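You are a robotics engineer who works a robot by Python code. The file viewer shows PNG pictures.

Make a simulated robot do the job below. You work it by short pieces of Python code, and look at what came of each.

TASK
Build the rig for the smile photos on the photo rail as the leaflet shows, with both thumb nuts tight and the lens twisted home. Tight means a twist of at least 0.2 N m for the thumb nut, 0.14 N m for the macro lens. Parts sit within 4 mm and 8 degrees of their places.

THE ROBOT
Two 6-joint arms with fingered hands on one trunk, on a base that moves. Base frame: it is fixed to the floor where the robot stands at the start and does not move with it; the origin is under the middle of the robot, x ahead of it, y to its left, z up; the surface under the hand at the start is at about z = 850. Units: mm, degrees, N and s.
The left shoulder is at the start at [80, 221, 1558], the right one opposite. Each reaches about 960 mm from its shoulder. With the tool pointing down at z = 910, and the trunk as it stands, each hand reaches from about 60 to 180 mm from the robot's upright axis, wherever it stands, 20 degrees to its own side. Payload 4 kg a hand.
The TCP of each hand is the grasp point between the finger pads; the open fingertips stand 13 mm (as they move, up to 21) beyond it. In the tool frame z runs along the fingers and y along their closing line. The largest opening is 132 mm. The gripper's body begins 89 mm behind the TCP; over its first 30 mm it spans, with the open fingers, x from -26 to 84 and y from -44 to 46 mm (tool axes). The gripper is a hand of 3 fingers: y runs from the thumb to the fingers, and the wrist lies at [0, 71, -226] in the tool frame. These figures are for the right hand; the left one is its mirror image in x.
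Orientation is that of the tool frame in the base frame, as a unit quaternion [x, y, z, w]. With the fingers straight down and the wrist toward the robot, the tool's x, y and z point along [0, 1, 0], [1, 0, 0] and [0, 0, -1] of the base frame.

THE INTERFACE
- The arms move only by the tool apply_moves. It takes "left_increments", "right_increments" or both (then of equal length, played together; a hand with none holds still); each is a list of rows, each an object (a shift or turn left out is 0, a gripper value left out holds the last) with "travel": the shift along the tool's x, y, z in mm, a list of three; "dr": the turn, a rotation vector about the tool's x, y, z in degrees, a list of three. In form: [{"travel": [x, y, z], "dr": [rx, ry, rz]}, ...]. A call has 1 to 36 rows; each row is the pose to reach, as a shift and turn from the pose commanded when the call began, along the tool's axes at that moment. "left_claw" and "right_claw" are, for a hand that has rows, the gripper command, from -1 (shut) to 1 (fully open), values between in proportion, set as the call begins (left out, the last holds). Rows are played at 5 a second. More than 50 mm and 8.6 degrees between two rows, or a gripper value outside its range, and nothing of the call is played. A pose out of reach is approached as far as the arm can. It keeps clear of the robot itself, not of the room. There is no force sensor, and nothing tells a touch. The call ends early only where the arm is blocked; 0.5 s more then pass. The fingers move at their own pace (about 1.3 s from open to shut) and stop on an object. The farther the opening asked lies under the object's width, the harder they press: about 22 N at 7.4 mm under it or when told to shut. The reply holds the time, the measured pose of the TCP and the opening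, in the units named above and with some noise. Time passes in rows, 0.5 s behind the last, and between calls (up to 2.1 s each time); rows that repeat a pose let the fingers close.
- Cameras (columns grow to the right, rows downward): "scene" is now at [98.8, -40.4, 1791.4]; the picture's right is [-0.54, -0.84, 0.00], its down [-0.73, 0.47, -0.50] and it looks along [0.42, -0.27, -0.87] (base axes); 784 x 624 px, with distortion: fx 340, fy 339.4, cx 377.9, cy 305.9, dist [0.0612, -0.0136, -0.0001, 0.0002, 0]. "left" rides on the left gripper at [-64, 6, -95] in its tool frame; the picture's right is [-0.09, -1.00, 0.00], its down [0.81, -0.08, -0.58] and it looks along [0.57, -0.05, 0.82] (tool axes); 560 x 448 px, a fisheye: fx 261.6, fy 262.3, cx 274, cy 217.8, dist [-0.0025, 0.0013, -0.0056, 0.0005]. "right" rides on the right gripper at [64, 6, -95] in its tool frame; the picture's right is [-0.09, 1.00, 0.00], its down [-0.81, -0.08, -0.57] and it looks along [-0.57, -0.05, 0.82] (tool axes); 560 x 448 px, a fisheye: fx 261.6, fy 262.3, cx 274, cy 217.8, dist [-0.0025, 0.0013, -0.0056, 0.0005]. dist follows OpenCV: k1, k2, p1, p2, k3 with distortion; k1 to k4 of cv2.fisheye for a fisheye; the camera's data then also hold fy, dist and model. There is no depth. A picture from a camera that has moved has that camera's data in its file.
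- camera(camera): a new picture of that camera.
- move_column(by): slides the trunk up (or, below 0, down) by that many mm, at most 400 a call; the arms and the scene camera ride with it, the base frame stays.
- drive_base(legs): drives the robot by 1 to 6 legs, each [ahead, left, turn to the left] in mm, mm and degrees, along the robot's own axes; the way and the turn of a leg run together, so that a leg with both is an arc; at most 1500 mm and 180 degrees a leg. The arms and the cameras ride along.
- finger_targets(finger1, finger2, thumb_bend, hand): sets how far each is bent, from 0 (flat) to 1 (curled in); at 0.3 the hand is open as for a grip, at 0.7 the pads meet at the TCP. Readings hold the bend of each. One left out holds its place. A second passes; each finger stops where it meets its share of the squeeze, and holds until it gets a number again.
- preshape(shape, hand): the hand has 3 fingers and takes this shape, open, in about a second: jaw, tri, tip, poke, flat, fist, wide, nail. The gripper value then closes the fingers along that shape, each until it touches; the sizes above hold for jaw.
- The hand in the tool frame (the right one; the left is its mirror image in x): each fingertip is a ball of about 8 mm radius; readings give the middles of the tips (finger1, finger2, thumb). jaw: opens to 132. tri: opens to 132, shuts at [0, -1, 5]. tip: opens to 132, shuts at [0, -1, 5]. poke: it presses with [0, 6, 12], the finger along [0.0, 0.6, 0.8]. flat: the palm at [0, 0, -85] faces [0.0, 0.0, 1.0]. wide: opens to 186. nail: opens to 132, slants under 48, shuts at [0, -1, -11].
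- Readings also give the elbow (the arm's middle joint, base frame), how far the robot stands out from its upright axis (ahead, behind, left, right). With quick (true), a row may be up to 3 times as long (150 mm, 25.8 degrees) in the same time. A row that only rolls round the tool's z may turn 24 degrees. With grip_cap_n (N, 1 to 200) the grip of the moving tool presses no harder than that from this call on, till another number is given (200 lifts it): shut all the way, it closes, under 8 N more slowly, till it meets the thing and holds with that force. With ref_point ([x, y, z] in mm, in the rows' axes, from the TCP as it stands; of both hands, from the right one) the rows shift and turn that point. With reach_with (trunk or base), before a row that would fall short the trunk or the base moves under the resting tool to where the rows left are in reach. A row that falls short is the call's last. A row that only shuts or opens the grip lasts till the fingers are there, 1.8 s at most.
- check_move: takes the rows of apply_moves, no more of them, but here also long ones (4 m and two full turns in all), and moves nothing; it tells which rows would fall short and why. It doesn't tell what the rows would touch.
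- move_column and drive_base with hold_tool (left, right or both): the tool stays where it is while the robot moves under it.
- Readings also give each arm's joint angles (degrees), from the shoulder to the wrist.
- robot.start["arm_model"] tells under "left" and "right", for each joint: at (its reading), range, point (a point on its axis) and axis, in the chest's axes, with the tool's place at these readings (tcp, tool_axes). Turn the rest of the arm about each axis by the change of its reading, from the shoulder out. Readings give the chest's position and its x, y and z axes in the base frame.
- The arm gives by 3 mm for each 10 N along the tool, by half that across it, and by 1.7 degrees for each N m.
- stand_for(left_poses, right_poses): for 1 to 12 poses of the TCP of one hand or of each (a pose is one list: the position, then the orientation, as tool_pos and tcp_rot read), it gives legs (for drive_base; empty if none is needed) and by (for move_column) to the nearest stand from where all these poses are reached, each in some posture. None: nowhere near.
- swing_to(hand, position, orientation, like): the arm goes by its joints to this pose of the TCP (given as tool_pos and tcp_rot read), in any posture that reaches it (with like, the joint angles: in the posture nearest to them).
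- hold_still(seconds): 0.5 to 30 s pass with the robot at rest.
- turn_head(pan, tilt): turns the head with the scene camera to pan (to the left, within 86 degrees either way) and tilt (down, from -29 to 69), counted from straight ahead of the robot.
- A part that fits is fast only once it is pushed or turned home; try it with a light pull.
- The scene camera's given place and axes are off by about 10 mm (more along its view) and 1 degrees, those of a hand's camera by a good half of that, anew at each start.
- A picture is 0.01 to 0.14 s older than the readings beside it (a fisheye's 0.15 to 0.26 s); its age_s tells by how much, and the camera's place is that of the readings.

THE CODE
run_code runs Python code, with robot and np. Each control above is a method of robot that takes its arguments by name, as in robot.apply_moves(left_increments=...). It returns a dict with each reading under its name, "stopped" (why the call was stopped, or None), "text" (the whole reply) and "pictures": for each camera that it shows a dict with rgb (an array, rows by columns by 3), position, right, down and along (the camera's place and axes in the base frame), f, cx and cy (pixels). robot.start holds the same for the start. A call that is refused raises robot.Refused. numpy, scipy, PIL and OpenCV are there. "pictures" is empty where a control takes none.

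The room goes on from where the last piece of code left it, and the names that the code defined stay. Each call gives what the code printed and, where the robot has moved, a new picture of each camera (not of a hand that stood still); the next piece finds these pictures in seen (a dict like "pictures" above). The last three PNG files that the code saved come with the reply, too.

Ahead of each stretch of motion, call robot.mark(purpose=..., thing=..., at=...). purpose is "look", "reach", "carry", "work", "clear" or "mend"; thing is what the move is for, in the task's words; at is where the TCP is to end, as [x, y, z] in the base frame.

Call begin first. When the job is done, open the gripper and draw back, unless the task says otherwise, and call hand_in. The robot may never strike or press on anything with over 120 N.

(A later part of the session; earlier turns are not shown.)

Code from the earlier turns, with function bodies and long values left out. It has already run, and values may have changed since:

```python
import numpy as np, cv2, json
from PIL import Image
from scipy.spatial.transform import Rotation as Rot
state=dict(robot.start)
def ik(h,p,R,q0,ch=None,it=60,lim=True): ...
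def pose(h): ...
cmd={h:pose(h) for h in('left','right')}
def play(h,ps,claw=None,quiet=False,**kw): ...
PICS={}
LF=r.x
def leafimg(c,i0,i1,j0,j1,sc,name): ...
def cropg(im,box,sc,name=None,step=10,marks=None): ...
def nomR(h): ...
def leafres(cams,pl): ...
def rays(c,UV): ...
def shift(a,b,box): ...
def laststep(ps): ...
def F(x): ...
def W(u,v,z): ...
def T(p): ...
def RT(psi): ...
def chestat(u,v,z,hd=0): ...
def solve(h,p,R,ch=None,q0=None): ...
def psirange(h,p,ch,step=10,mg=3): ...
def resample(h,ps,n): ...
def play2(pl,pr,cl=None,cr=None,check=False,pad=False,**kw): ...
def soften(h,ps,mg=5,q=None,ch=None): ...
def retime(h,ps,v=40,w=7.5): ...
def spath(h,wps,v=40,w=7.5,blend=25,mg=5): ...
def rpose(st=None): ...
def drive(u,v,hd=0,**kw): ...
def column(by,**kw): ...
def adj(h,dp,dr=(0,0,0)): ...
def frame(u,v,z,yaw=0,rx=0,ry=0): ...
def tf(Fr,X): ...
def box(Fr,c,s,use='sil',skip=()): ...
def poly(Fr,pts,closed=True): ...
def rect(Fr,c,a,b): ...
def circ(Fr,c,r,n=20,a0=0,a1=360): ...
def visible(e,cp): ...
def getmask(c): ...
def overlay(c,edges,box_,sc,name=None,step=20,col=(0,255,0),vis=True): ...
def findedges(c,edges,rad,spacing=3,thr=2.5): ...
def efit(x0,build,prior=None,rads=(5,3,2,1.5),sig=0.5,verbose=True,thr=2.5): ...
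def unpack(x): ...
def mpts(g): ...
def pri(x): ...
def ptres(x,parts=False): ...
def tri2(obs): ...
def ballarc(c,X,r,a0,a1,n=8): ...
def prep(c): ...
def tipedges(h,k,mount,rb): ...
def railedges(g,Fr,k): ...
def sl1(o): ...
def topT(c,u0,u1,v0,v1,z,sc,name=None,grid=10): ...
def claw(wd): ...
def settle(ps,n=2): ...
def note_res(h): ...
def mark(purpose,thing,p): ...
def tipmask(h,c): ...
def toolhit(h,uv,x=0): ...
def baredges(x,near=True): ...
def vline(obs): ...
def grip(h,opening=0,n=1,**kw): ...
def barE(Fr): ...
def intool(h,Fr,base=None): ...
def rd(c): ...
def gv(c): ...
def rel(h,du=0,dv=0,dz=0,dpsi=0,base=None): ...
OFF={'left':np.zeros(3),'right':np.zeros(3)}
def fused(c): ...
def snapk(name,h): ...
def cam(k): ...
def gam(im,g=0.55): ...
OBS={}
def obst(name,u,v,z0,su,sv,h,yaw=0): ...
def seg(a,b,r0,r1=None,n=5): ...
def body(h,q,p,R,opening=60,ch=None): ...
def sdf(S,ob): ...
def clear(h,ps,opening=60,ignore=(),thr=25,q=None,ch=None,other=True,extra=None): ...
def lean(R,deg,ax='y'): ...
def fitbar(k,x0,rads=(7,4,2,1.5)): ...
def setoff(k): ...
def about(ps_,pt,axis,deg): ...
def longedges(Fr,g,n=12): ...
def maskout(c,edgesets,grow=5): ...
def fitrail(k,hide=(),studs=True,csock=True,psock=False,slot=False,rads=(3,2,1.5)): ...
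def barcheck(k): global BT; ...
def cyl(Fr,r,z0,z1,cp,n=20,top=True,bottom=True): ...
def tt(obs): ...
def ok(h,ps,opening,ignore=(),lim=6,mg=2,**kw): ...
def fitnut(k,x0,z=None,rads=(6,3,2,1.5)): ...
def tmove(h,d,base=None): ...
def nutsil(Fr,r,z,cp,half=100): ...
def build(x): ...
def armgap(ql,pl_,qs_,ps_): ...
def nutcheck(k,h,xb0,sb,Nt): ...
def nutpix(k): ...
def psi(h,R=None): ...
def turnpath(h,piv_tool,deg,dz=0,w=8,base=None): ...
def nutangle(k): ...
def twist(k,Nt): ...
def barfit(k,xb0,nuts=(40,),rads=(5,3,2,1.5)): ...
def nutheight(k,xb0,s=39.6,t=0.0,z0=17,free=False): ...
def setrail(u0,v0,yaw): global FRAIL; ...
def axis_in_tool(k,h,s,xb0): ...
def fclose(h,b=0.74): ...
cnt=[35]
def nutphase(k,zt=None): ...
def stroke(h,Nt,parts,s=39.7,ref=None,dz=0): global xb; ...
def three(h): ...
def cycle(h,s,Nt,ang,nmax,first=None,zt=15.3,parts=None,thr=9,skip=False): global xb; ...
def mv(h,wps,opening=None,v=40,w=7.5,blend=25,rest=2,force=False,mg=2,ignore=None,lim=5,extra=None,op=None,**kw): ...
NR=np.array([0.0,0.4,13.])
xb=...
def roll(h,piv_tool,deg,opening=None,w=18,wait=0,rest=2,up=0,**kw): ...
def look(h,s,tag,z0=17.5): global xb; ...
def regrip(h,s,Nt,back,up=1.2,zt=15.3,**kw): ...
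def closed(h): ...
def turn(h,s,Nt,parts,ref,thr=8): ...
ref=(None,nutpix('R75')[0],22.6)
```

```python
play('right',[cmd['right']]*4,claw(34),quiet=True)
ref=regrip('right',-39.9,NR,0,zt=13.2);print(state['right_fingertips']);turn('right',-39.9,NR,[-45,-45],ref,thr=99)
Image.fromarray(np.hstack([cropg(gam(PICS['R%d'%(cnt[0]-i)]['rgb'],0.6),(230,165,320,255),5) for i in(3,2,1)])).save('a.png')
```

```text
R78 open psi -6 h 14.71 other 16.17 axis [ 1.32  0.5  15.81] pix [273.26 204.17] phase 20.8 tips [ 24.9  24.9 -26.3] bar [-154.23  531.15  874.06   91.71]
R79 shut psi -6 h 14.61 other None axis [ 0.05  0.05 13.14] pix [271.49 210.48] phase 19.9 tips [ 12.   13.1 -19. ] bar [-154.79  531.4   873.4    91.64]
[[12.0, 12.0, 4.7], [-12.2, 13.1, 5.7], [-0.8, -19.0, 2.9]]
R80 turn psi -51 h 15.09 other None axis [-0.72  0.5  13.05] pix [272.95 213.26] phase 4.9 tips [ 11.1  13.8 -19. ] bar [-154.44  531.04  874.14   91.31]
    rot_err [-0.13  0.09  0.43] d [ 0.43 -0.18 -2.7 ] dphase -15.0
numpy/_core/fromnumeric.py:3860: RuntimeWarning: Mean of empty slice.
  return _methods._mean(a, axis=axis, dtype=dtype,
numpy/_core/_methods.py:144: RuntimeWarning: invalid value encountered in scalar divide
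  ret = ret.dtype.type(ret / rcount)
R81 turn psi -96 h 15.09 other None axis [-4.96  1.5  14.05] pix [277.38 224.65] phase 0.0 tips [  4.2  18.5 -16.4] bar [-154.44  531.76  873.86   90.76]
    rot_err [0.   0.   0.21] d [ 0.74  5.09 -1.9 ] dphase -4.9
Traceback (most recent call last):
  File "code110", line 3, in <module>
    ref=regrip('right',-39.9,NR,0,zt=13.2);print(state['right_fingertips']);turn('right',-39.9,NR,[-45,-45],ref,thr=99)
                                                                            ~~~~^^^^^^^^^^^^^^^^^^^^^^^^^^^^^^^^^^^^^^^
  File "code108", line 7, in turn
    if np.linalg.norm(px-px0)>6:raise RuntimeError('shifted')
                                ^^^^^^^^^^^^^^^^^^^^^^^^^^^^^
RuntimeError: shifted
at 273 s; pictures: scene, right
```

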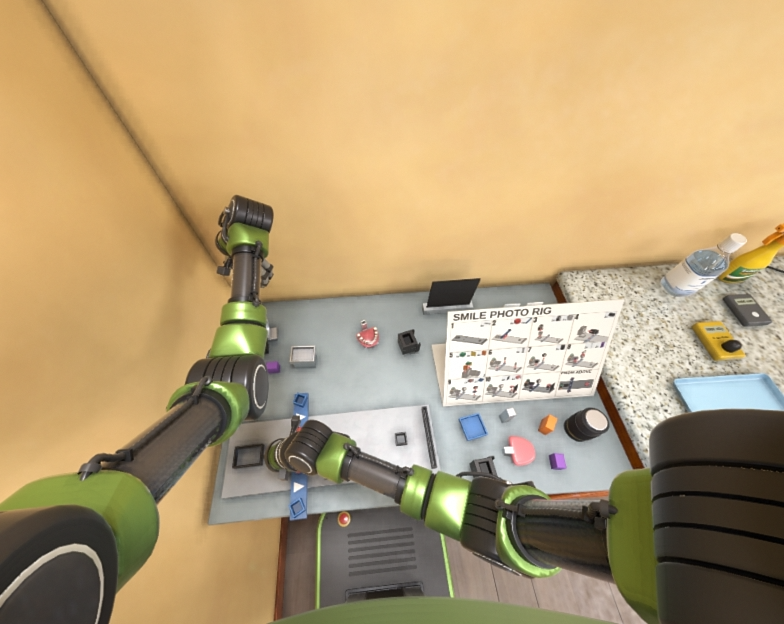

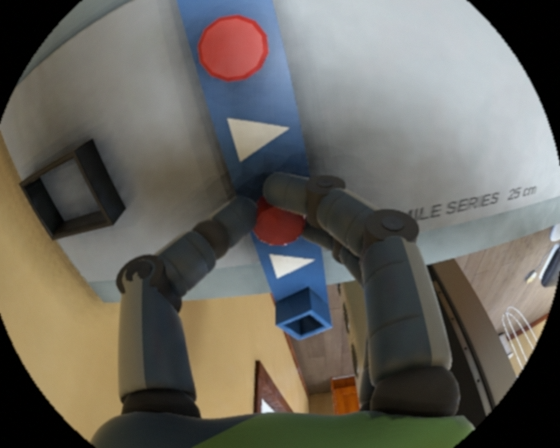

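```python
play('right',[tmove('right',[0,0,-1.5])]*5,claw(44),quiet=True)
look('right',-39.9,'open',z0=15)
for k in('R70','R71','R73','R74','R75','R76','R77','R78','R79','R80','R81','R82'):
    c=PICS[k];print(k,round(psi('right',c['cmd'][1])),'vision twist',twist(k,NR),'read',Rot.from_matrix(rd(c)[1]@c['cmd'][1].T).as_rotvec(degrees=True)[2].round(2),'given',Rot.from_matrix(gv(c)[1]@c['cmd'][1].T).as_rotvec(degrees=True)[2].round(2),'j7',c['state']['right_joint angles'][6],'ik',ik('right',*c['cmd'],np.array(c['state']['right_joint angles']))[0][6].round(1))
```

```text
R82 open psi -96 h 15.61 other 14.15 axis [ 0.13  0.85 16.01] pix [275.44 207.67] phase 20.9 tips [ 30.6  29.4 -30.9] bar [-154.69  531.51  873.62   91.63]
R70 16 vision twist 0.84 read 0.11 given 0.22 j7 44.7 ik 44.4
R71 -89 vision twist 1.63 read -0.02 given -0.13 j7 141.3 ik 140.8
R73 -134 vision twist 1.59 read 0.18 given 0.33 j7 -144.2 ik -144.7
R74 121 vision twist 0.78 read -0.24 given -0.21 j7 -45.8 ik -46.6
R75 16 vision twist 1.17 read 0.11 given 0.07 j7 44.7 ik 44.4
R76 5 vision twist 0.82 read 0.38 given 0.46 j7 53.5 ik 53.5
R77 -6 vision twist 1.15 read 0.36 given 0.39 j7 62.4 ik 62.3
R78 -6 vision twist 1.63 read 0.05 given 0.15 j7 62.7 ik 62.3
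R79 -6 vision twist 1.63 read -0.05 given 0.1 j7 62.4 ik 62.1
R80 -51 vision twist 0.96 read 0.43 given 0.57 j7 98.4 ik 98.5
R81 -96 vision twist 0.58 read 0.21 given 0.29 j7 151.1 ik 151.2
R82 -96 vision twist 1.6 read 0.1 given -0.03 j7 151.8 ik 151.3
at 275 s; pictures: scene, right
```

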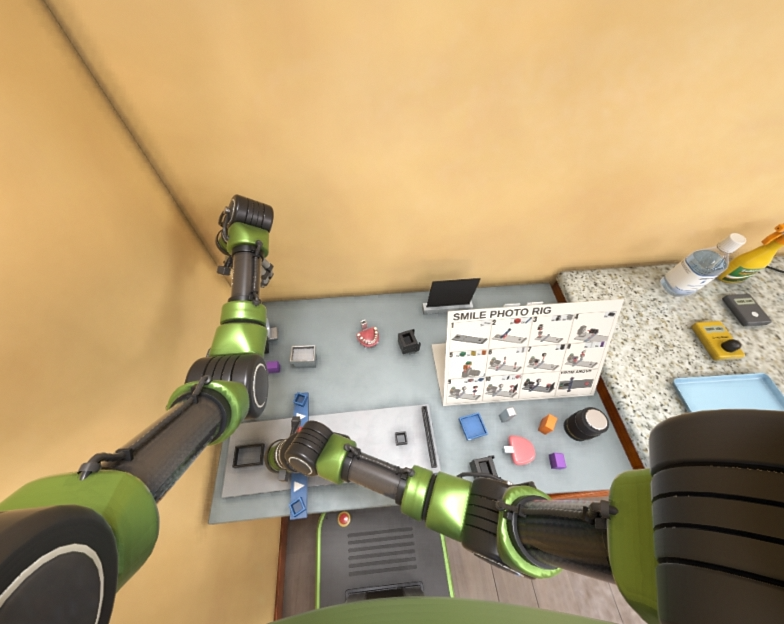

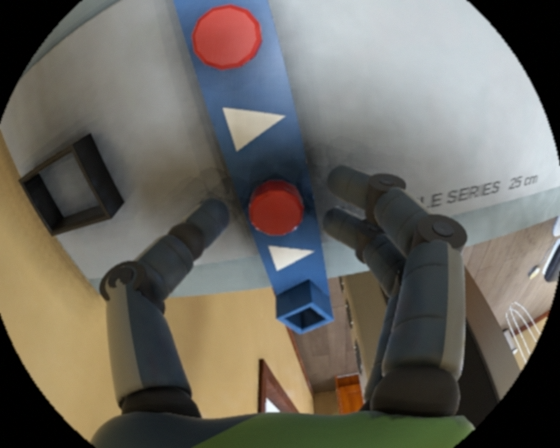

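```python
setoff('R82');SF=tf(frame(*xb),[39.7,-0.1,14.6])+OFF['right'];obst('nutN',-154,491,874,26,26,17)
mark('work','thumb nut (far stud)',SF)
R1_=RT(-66)
mv('right',[rel('right',0,0,22,6)+(15,),(SF+[0,0,23]-R1_@[NR[0],NR[1],0],R1_,30)],ignore=('bar','nutF','nutN','rail'),rest=0)
t2=robot.check_move(right_increments=[{'travel':[0,0,0],'dr':[0,0,float(-a)]} for a in np.arange(1,30)*10.07])['text'][:200];print(t2)
if 'every row' in t2:
    roll('right',NR,292,w=18,rest=0)
    mv('right',[rel('right',0,0,-22.5)+(12,)],rest=2)
    ref=regrip('right',39.7,NR,0,zt=14.2,grip_cap_n=16);turn('right',39.7,NR,[-165,-163],ref,thr=99)
```

```text
right rows 7 margin 22.0 err 0.0 near {} qend [-50.  11.   0.  71.  39. -67. 107.]
right t 276.6 T [-157.05  569.72  911.1 ] d [-0.26 -2.09 -1.77] w 44.3 mg 22.0
every row is in reach
right fingertips at the last pose, as now bent (base frame): [[570.0, -60.0, 906.0], [559.0, -38.0, 905.0], [618.0, -21.0, 907.0]]
right t 282.1 T [-156.72  573.42  889.2 ] d [-0.    1.18 -1.17] w 44.3 mg 12.6
R83 open psi -134 h 15.73 other 15.94 axis [ 0.45  1.57 14.5 ] pix [277.29 209.32] phase 7.3 tips [ 29.6  29.4 -30.9] bar [-155.13  531.96  874.01   91.25]
R84 shut psi -134 h 15.48 other None axis [-0.1   0.29 14.26] pix [275.07 211.34] phase 6.7 tips [ 14.   15.2 -19. ] bar [-154.42  531.7   873.64   91.16]
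R85 turn psi 61 h 15.24 other None axis [ 0.88  0.8  13.66] pix [273.19 209.79] phase 2.5 tips [ 14.   12.3 -18. ] bar [-154.24  531.16  873.66   91.75]
    rot_err [-0.2  -0.16 -0.35] d [ 0.91 -0.54 -2.97] dphase -4.2
R86 turn psi -102 h 14.74 other None axis [ 0.92  0.58 13.23] pix [274.65 209.66] phase 28.5 tips [ 14.   12.3 -17.8] bar [-154.73  531.36  873.64   90.91]
    rot_err [ 0.01  0.47 -0.04] d [ 0.04 -0.41 -3.37] dphase -4.0
at 293 s; pictures: scene, right
```

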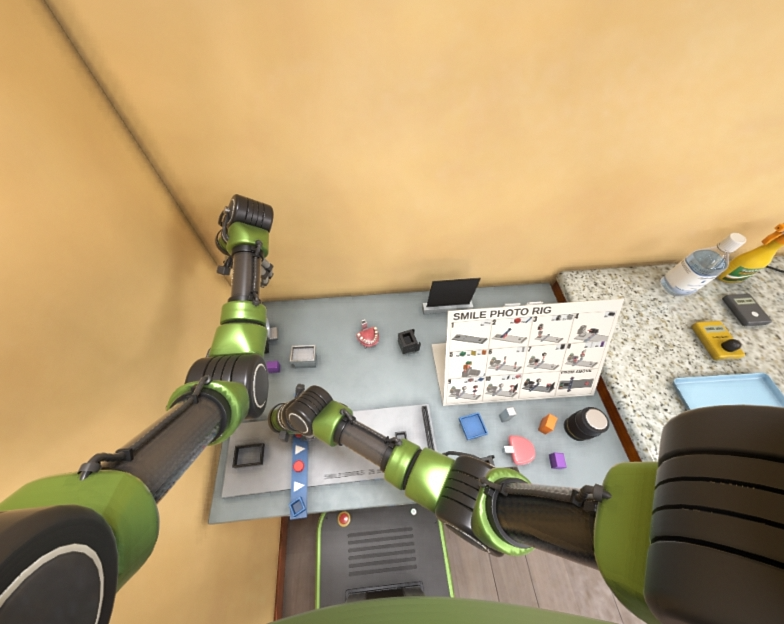

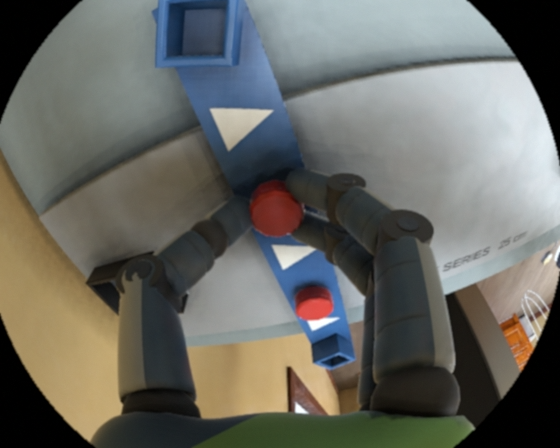

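```python
ref=regrip('right',39.7,NR,280,up=1.0,zt=13.4,grip_cap_n=22);k0='R%d'%(cnt[0]-1);tw0=twist(k0,NR);print('twist0',tw0)
def steps(parts,ref):
    a0,px0,ph0=ref
    for dg in parts:
        roll('right',NR,dg,w=10.3,rest=3);a,px,ph=look('right',39.7,'turn',z0=15);dph=round((ph-ph0+15)%30-15,1);k='R%d'%(cnt[0]-1);tw=twist(k,NR)
        re=Rot.from_matrix(pose('right')[1]@cmd['right'][1].T).as_rotvec(degrees=True);print('    lag',round(tw0-tw,2),'rot_err',re,'d',T(pose('right')[0]-cmd['right'][0]),'dphase',dph)
        if np.linalg.norm(px-px0)>5 or abs(dph)>7 or (tw0-tw>0.5 and re[2]>0.3):return
        ph0=ph
steps([-105,-45,-45,-45],ref)
```

```text
R87 open psi 178 h 14.69 other 15.36 axis [ 0.09  0.57 16.2 ] pix [275.39 207.12] phase 10.5 tips [ 29.4  29.5 -31.2] bar [-153.8   530.92  873.6    92.98]
R88 shut psi 178 h 14.79 other None axis [ 0.22 -0.19 14.1 ] pix [273.75 209.55] phase 12.1 tips [ 15.2  14.1 -19.5] bar [-154.88  530.62  873.61   91.65]
twist0 1.67
R89 turn psi 73 h 14.55 other None axis [ 0.36  0.57 13.  ] pix [272.8  210.98] phase 4.0 tips [ 12.5  13.5 -17.5] bar [-153.48  531.59  873.52   91.79]
    lag -0.13 rot_err [-0.14 -0.07  0.06] d [ 1.2  -0.3  -1.94] dphase -8.1
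at 303 s; pictures: scene, right
```

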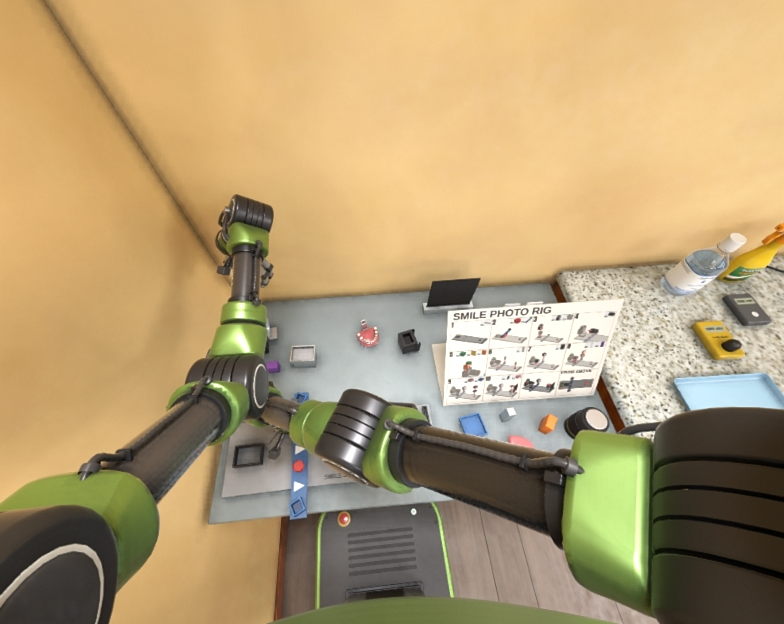

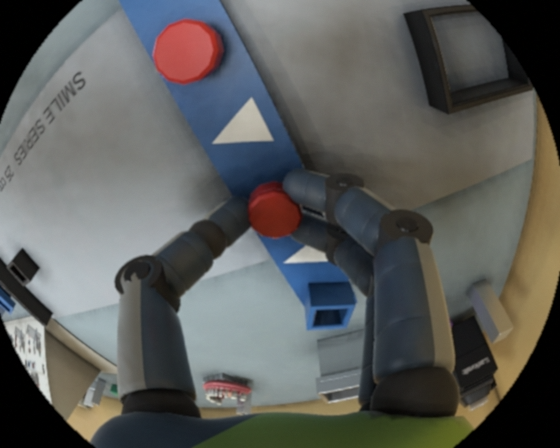

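```python
ref=(None,nutpix('R89')[0],4.0);steps([-45,-45,-45],ref)
```

```text
R90 turn psi 28 h 14.9 other None axis [-0.65  0.45 12.53] pix [272.77 214.08] phase 21.5 tips [ 11.2  13.6 -17.5] bar [-155.21  530.75  874.     91.54]
    lag 0.29 rot_err [-0.11  0.4   0.11] d [-0.57 -0.51 -2.54] dphase -12.5
at 305 s; pictures: scene, right
```

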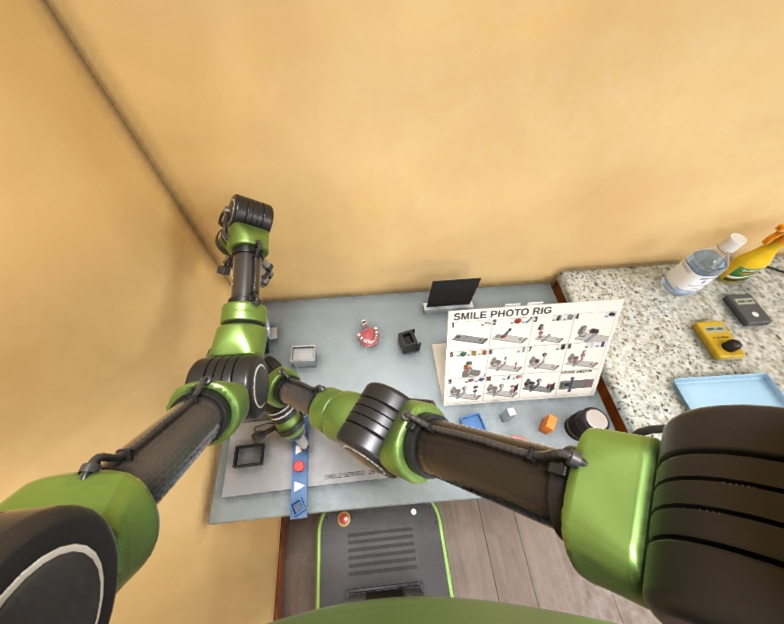

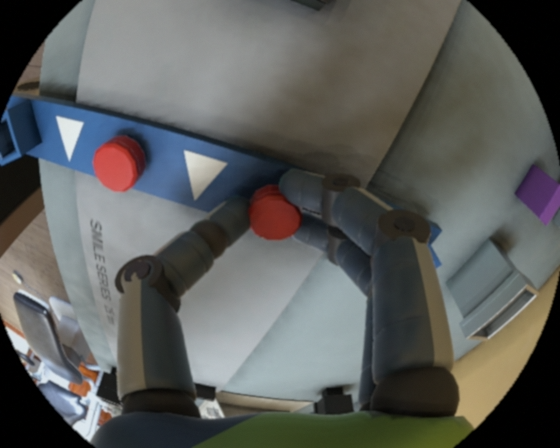

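```python
def steps(parts,px0):
    ph0=nutphase('R%d'%(cnt[0]-1))[0]
    for dg in parts:
        roll('right',NR,dg,w=8,rest=3);a,px,ph=look('right',39.7,'turn',z0=15);dph=round((ph-ph0+15)%30-15,1);k='R%d'%(cnt[0]-1);tw=twist(k,NR)
        re=Rot.from_matrix(pose('right')[1]@cmd['right'][1].T).as_rotvec(degrees=True);print('    lag',round(tw0-tw,2),'rot_err',re,'d',T(pose('right')[0]-cmd['right'][0]),'dphase',dph)
        if np.linalg.norm(px-px0)>5.5 or tw0-tw>0.65:return
        ph0=ph
steps([-20,-20,-20,-20],np.array([273.5,212]))
```

```text
R91 turn psi 8 h 14.96 other None axis [-0.62  0.57 12.47] pix [273.57 214.38] phase 19.2 tips [ 11.2  12.9 -17.5] bar [-154.67  531.11  874.44   91.51]
    lag 0.5 rot_err [-0.23  0.1   0.47] d [-0.78 -0.38 -2.54] dphase -2.3
R92 turn psi -12 h 15.04 other None axis [-0.62  0.68 12.39] pix [274.21 213.96] phase 17.5 tips [ 11.3  13.9 -17.5] bar [-155.05  531.41  874.44   91.46]
    lag 0.38 rot_err [-0.1  -0.06  0.19] d [-0.84 -0.13 -2.44] dphase -1.7
R93 turn psi -32 h 14.76 other None axis [-0.71  0.5  12.22] pix [274.51 213.71] phase 15.1 tips [ 11.3  13.9 -17.5] bar [-154.61  530.85  874.76   91.51]
    lag 0.66 rot_err [-0.29 -0.22  0.69] d [-0.65 -0.06 -2.44] dphase -2.4
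at 309 s; pictures: scene, right
```

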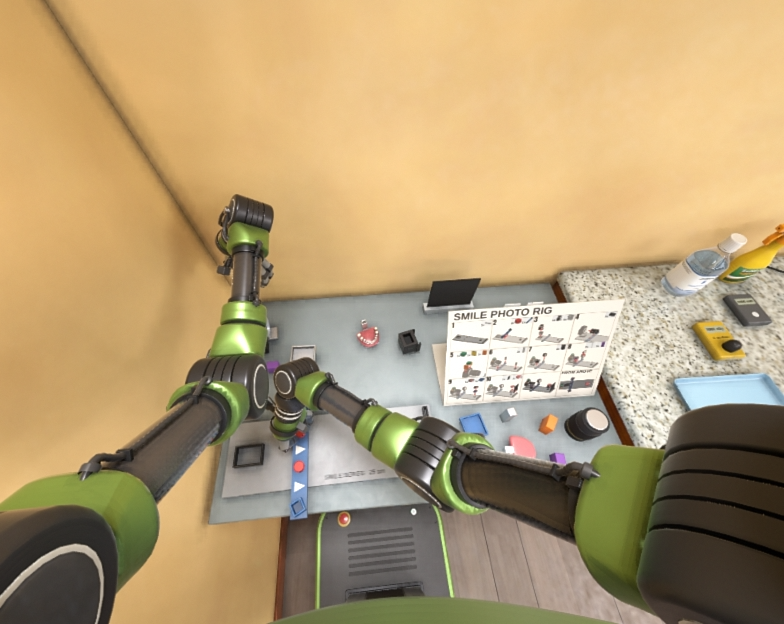

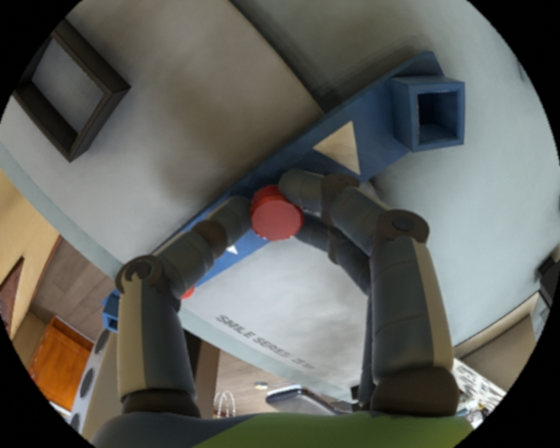

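```python
for i in range(2):
    ph0=nutphase('R%d'%(cnt[0]-1))[0]
    roll('right',NR,-20,w=8,rest=3,wait=1,up=0.4);a,px,ph=look('right',39.7,'turn',z0=15);dph=round((ph-ph0+15)%30-15,1);k='R%d'%(cnt[0]-1);tw=twist(k,NR)
    re=Rot.from_matrix(pose('right')[1]@cmd['right'][1].T).as_rotvec(degrees=True);print('    lag',round(tw0-tw,2),'rot_err',re,'d',T(pose('right')[0]-cmd['right'][0]),'dphase',dph)
    if np.linalg.norm(px-[273.5,212])>5 or abs(dph)>7 or tw0-tw>0.85:break
```

```text
R94 turn psi -52 h 14.88 other None axis [-1.    0.37 12.02] pix [274.62 214.89] phase 12.0 tips [ 11.3  13.9 -17.5] bar [-154.94  531.13  874.71   91.5 ]
    lag 0.67 rot_err [-0.13  0.09  0.74] d [ 0.46  0.93 -3.24] dphase -3.1
R95 turn psi -72 h 14.59 other None axis [-4.29  0.06 12.2 ] pix [275.32 222.67] phase 24.5 tips [  6.9  16.2 -17.6] bar [-154.56  530.54  875.02   91.37]
    lag 0.76 rot_err [-0.12 -0.11  0.7 ] d [-1.13  3.84 -3.24] dphase 12.5
at 312 s; pictures: scene, right
```

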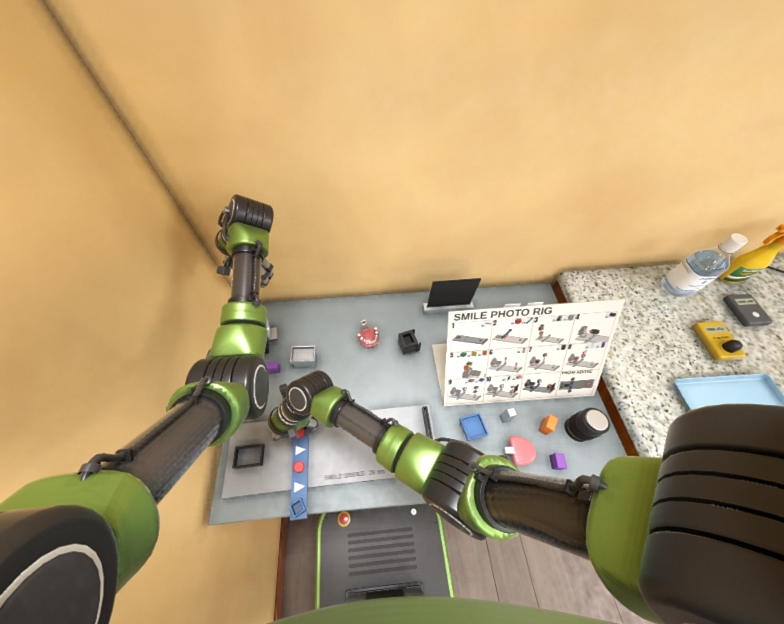

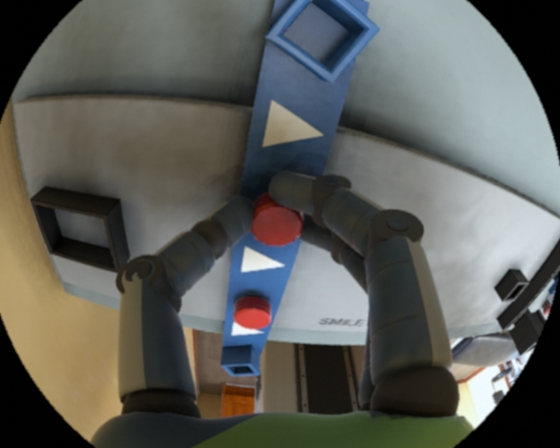

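```python
mark('clear','thumb nut (far stud)',W(-120,560,950))
play('right',[tmove('right',[0,0,-2])]*4,claw(50),quiet=True)
mv('right',[rel('right',0,0,25)+(15,),(W(-120,560,950),RT(-60))],rest=2);snapk('R96','right');snapk('S9','scene')
xb=barfit('R96',xb,nuts=(40,-40));print(xb)
a=cropg(gam(PICS['S6']['rgb'],0.6),(570,375,650,445),8);b=cropg(gam(PICS['R3']['rgb'],0.6),(100,0,300,175),3.2,step=20)
Image.fromarray(np.hstack([a,b])).save('a.png')
a=cropg(gam(PICS['L57']['rgb'],0.6),(230,0,380,130),4.5);b=cropg(gam(PICS['L21']['rgb'],0.6),(420,70,560,265),3,step=20)
Image.fromarray(np.hstack([a,b])).save('b.png')
```

```text
right t 315.3 T [-120.    557.56  946.3 ] d [ 0.   -2.44 -3.7 ] w 49.8 mg 36.5
[-154.2   529.78  874.19   91.92    0.28    0.14]
at 315 s; pictures: scene, right, a.png, b.png
```

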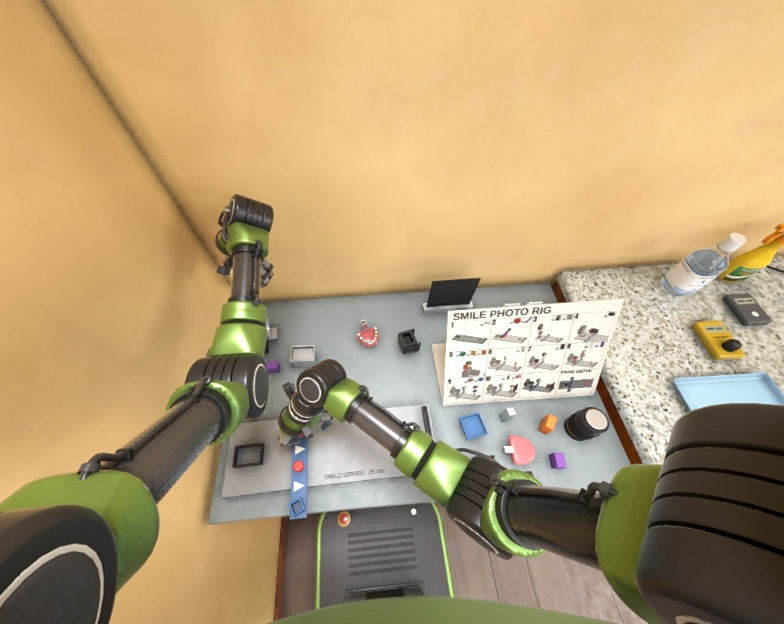

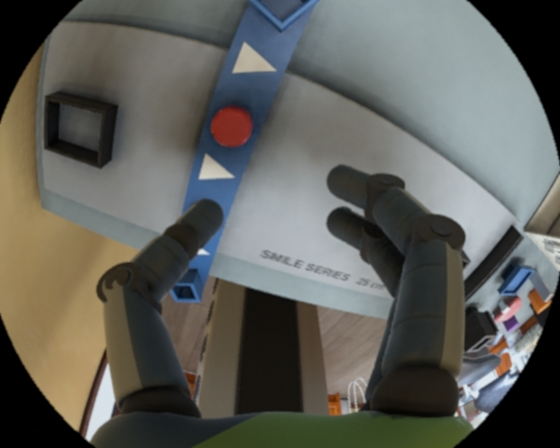

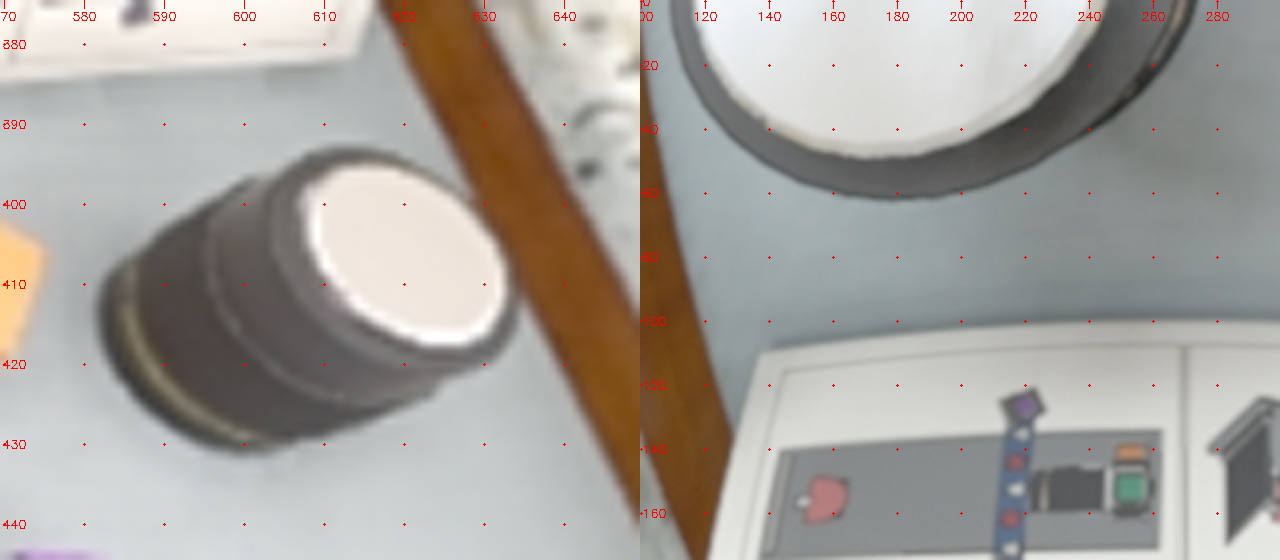

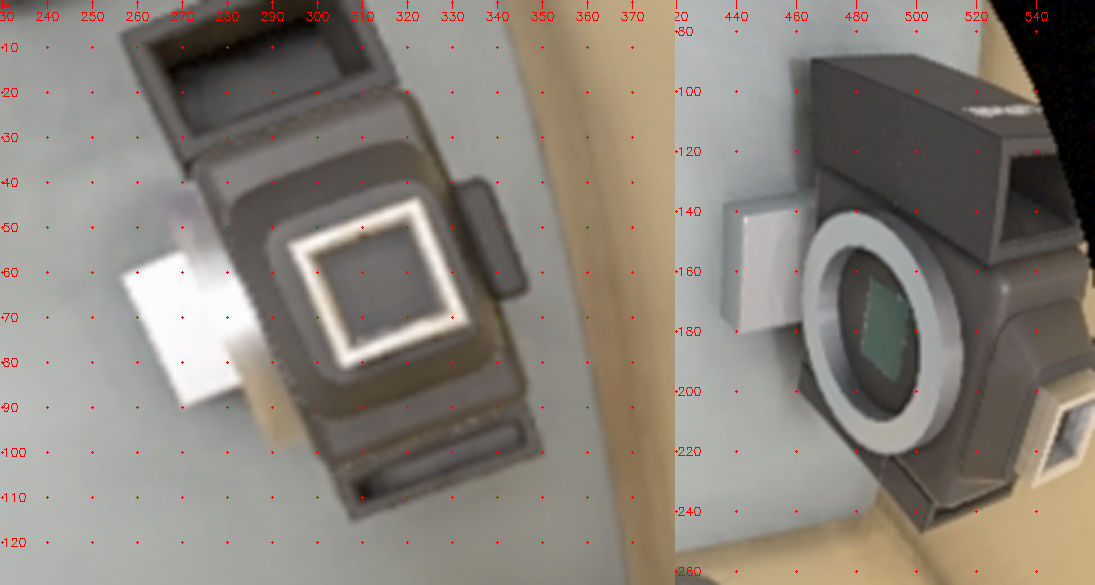

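```python
import inspect
print({k:(np.round(T(v[0][0]),0) if isinstance(v[0],tuple) else None) for k,v in OBS.items()} if False else list(OBS))
```

```text
['wallL', 'wallB', 'table', 'leaflet', 'rail', 'slot', 'psock', 'csock', 'flash1', 'ljaw', 'riser', 'camera', 'backdrop', 'post1', 'purple1', 'post2', 'orange', 'lens', 'flash2', 'ujaw', 'tray', 'purple2', 'bar', 'bsockN', 'bsockF', 'bdholder', 'green', 'post3', 'nutF', 'nutN']
at 315 s; pictures: none, as the robot has not moved
```

```python
print(list(PICS)); print(LF)
for k in ['R1','R2','R3','R4']:
    c=cam(k);print(k,T(c['position']))
Image.fromarray(np.vstack([np.hstack([PICS['R1']['rgb'],PICS['R2']['rgb']]),np.hstack([PICS['R3']['rgb'],PICS['R4']['rgb']])])).resize((1680,1344),Image.BICUBIC).save('a.png')
Image.fromarray(np.hstack([PICS['L21']['rgb'],PICS['L57']['rgb']])).resize((1680,672),Image.BICUBIC).save('b.png')
c=snapk('S10','scene');Image.fromarray(c['rgb']).resize((1568,1248),Image.BICUBIC).save('c.png')
```

```text
['S0', 'R0', 'L0', 'R1', 'S1', 'R2', 'S2', 'R3', 'S3', 'R4', 'S4', 'R4old', 'L1', 'R5', 'S5', 'L2', 'R6', 'S6', 'L3', 'L4', 'L5', 'L6', 'L7', 'L8', 'L9', 'L10', 'R7', 'R8', 'L11', 'L12', 'L13', 'L14', 'R9', 'L15', 'L16', 'L17', 'L18', 'L19', 'R10', 'L20', 'R11', 'R12', 'L21', 'S7', 'L22', 'L23', 'L24', 'L25', 'L26', 'L27', 'L28', 'L29', 'L30', 'L31', 'S8', 'L32', 'L33', 'L34', 'L35', 'L36', 'L37', 'L38', 'L39', 'L40', 'L41', 'L42', 'L43', 'L44', 'L45', 'L46', 'L47', 'L48', 'L49', 'L50', 'L51', 'L52', 'L53', 'L54', 'L55', 'L56', 'L57', 'R13', 'R14', 'R15', 'R16', 'R60', 'R61', 'R62', 'R63', 'R64', 'R65', 'R66', 'R67', 'R68', 'R69', 'R70', 'R71', 'R72', 'R73', 'R74', 'R75', 'R76', 'R77', 'R78', 'R79', 'R80', 'R81', 'R82', 'R83', 'R84', 'R85', 'R86', 'R87', 'R88', 'R89', 'R90', 'R91', 'R92',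 'R93', 'R94', 'R95', 'R96', 'S9']
[ 635.86 -471.05 1089.57   -1.87    0.52   86.94]
R1 [ 346.35  549.61 1067.49]
R2 [ 546.61  567.81 1086.55]
R3 [ 542.23  543.43 1044.43]
R4 [ 343.45  543.27 1054.98]
at 315 s; pictures: a.png, b.png, c.png
```

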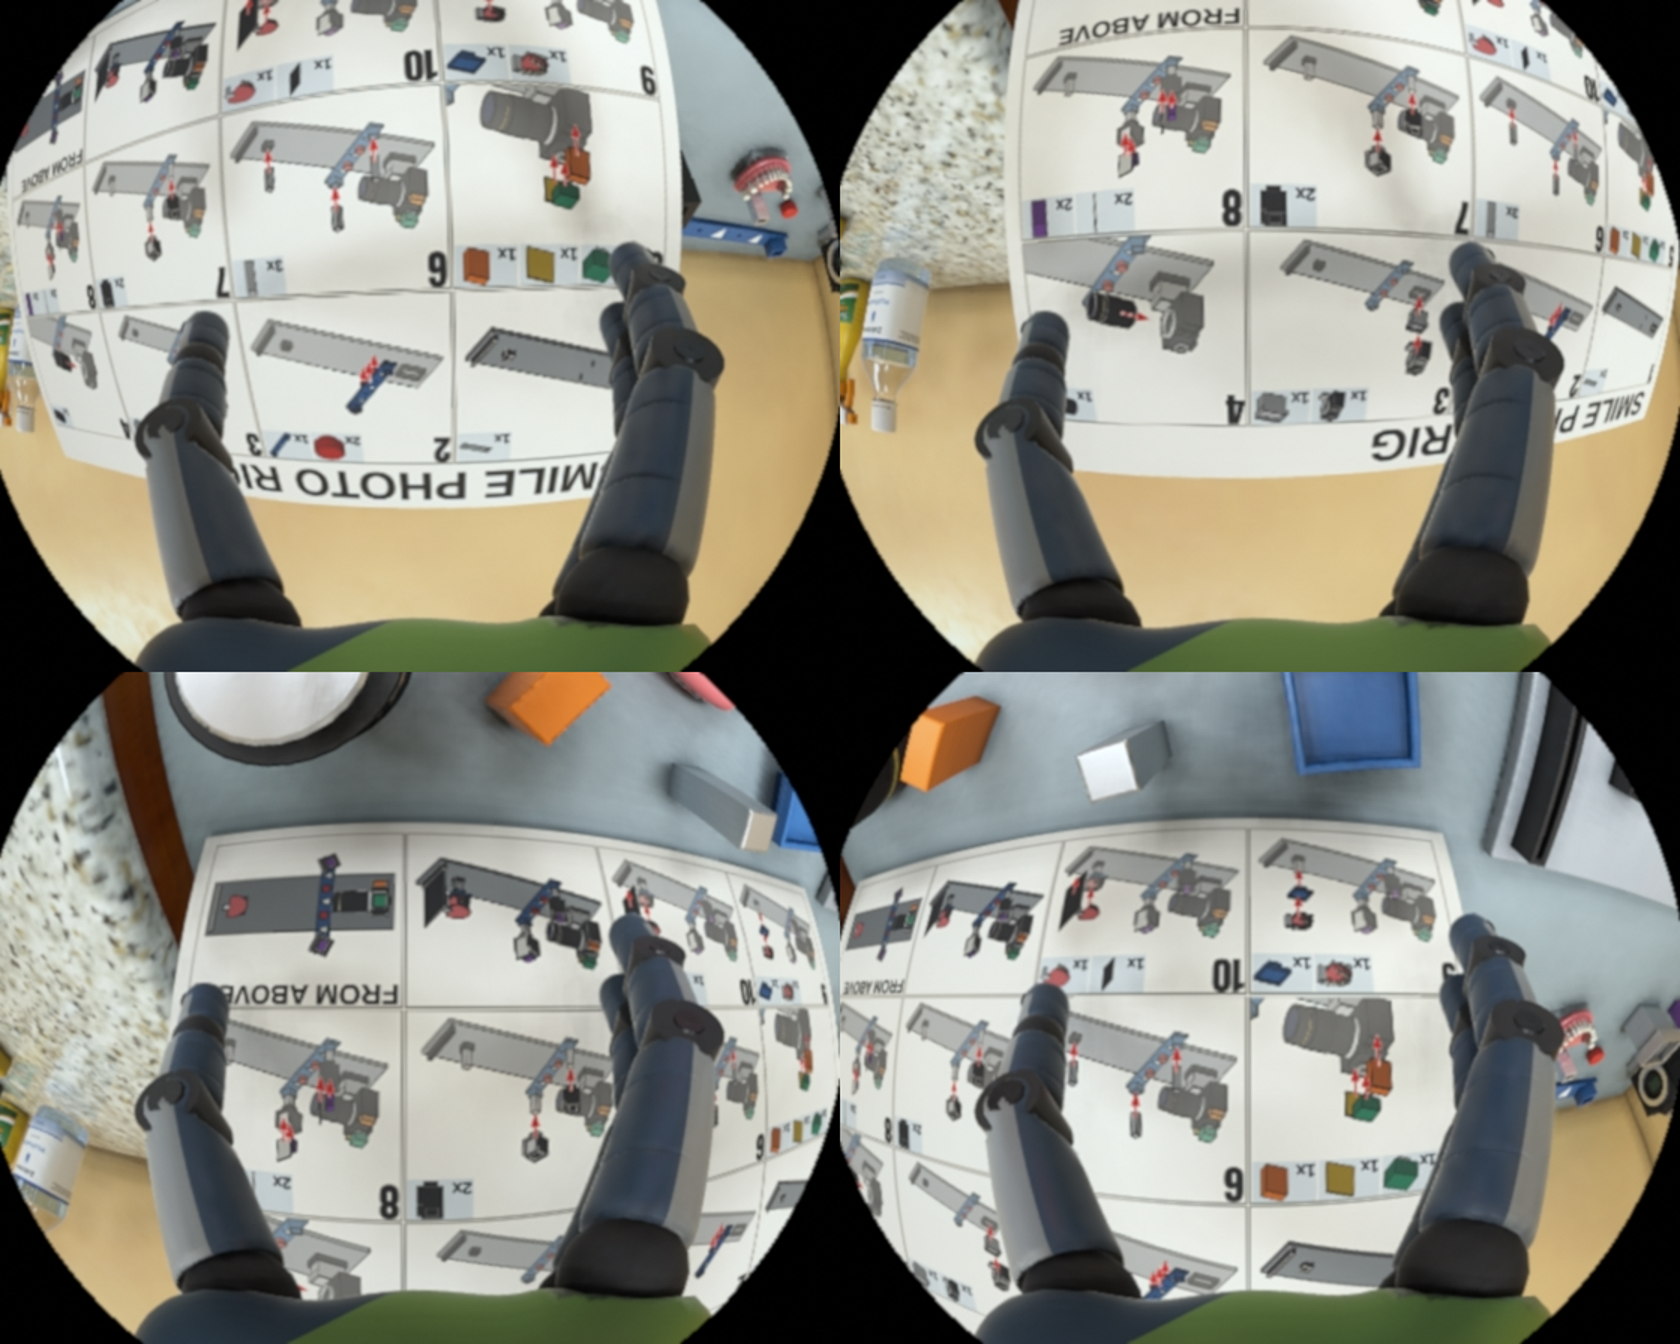

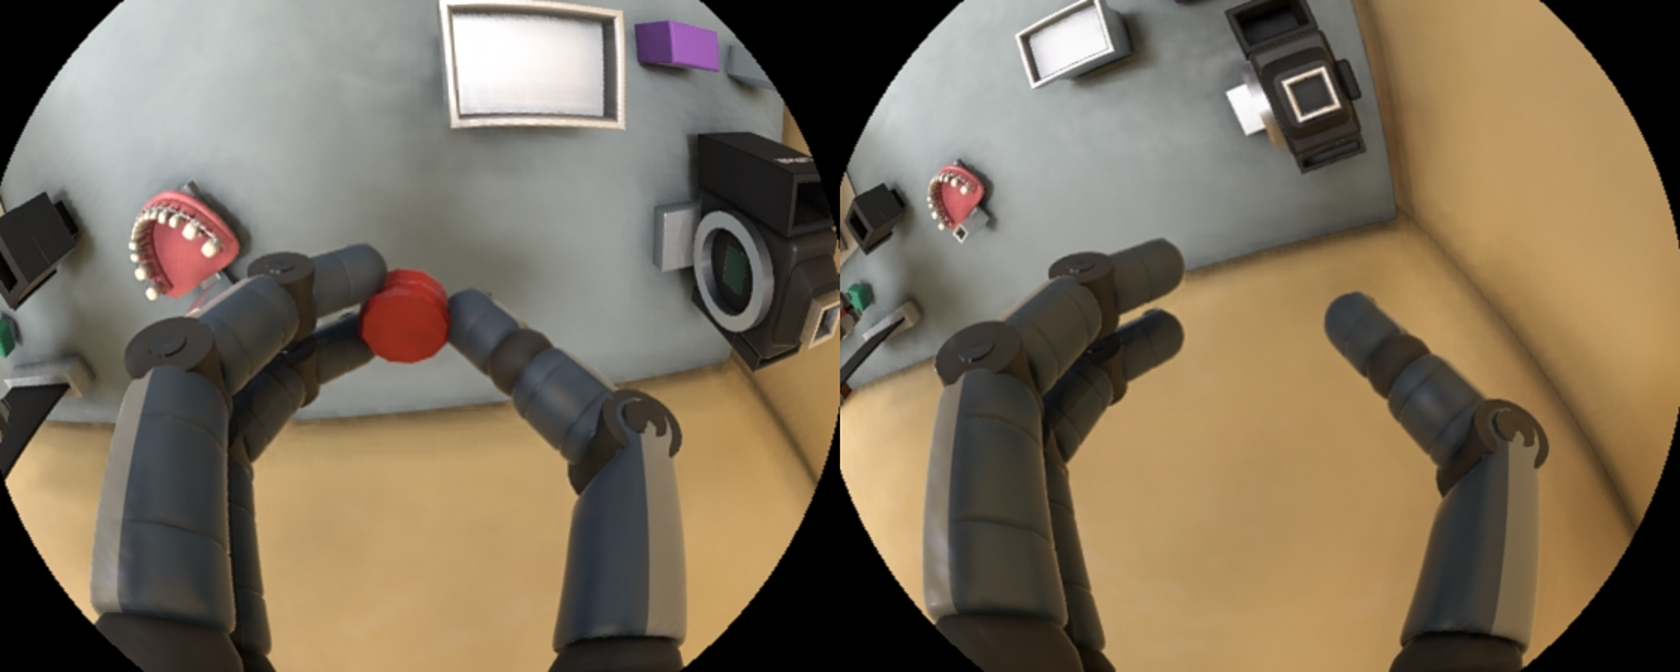

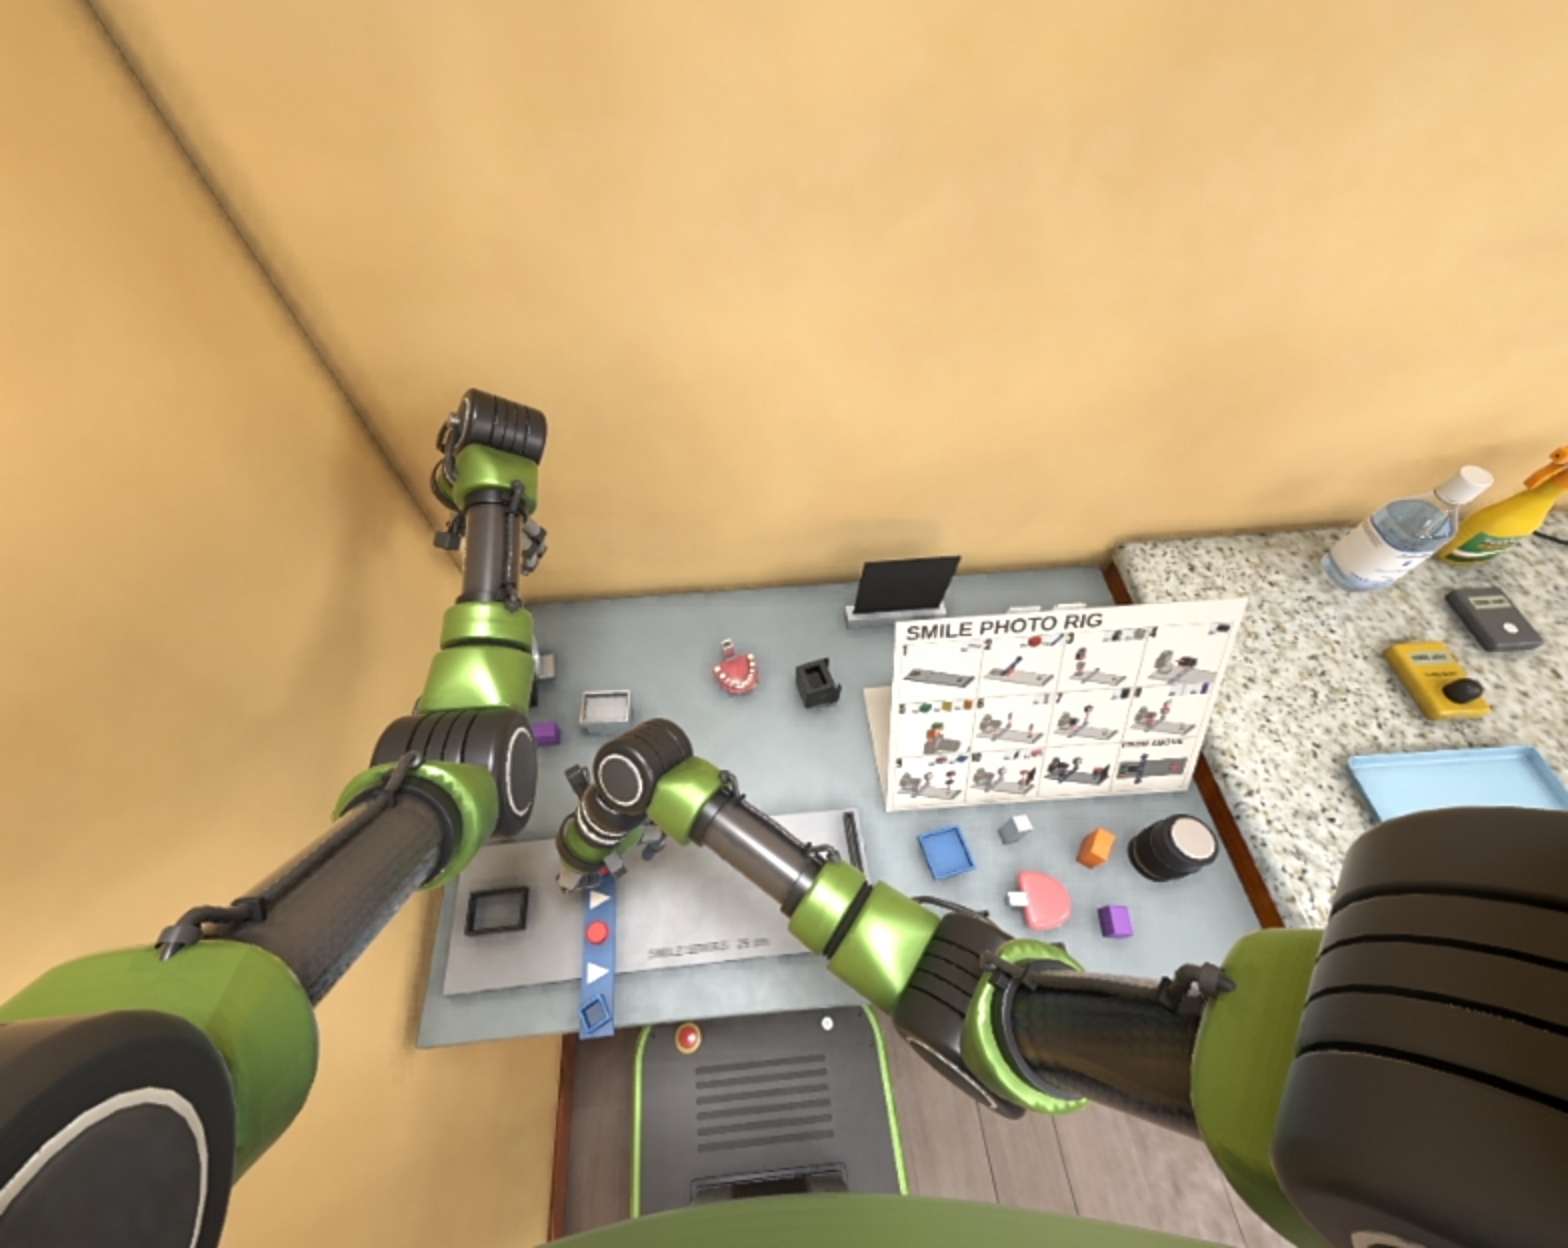

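```python
leafimg(cam('R2'),2,4,0,1,8,'a.png')
leafimg(cam('R4'),0,2,1,2,8,'b.png')
leafimg(cam('R3'),2,4,2,3,8,'c.png')
```

```text
at 315 s; pictures: a.png, b.png, c.png
```

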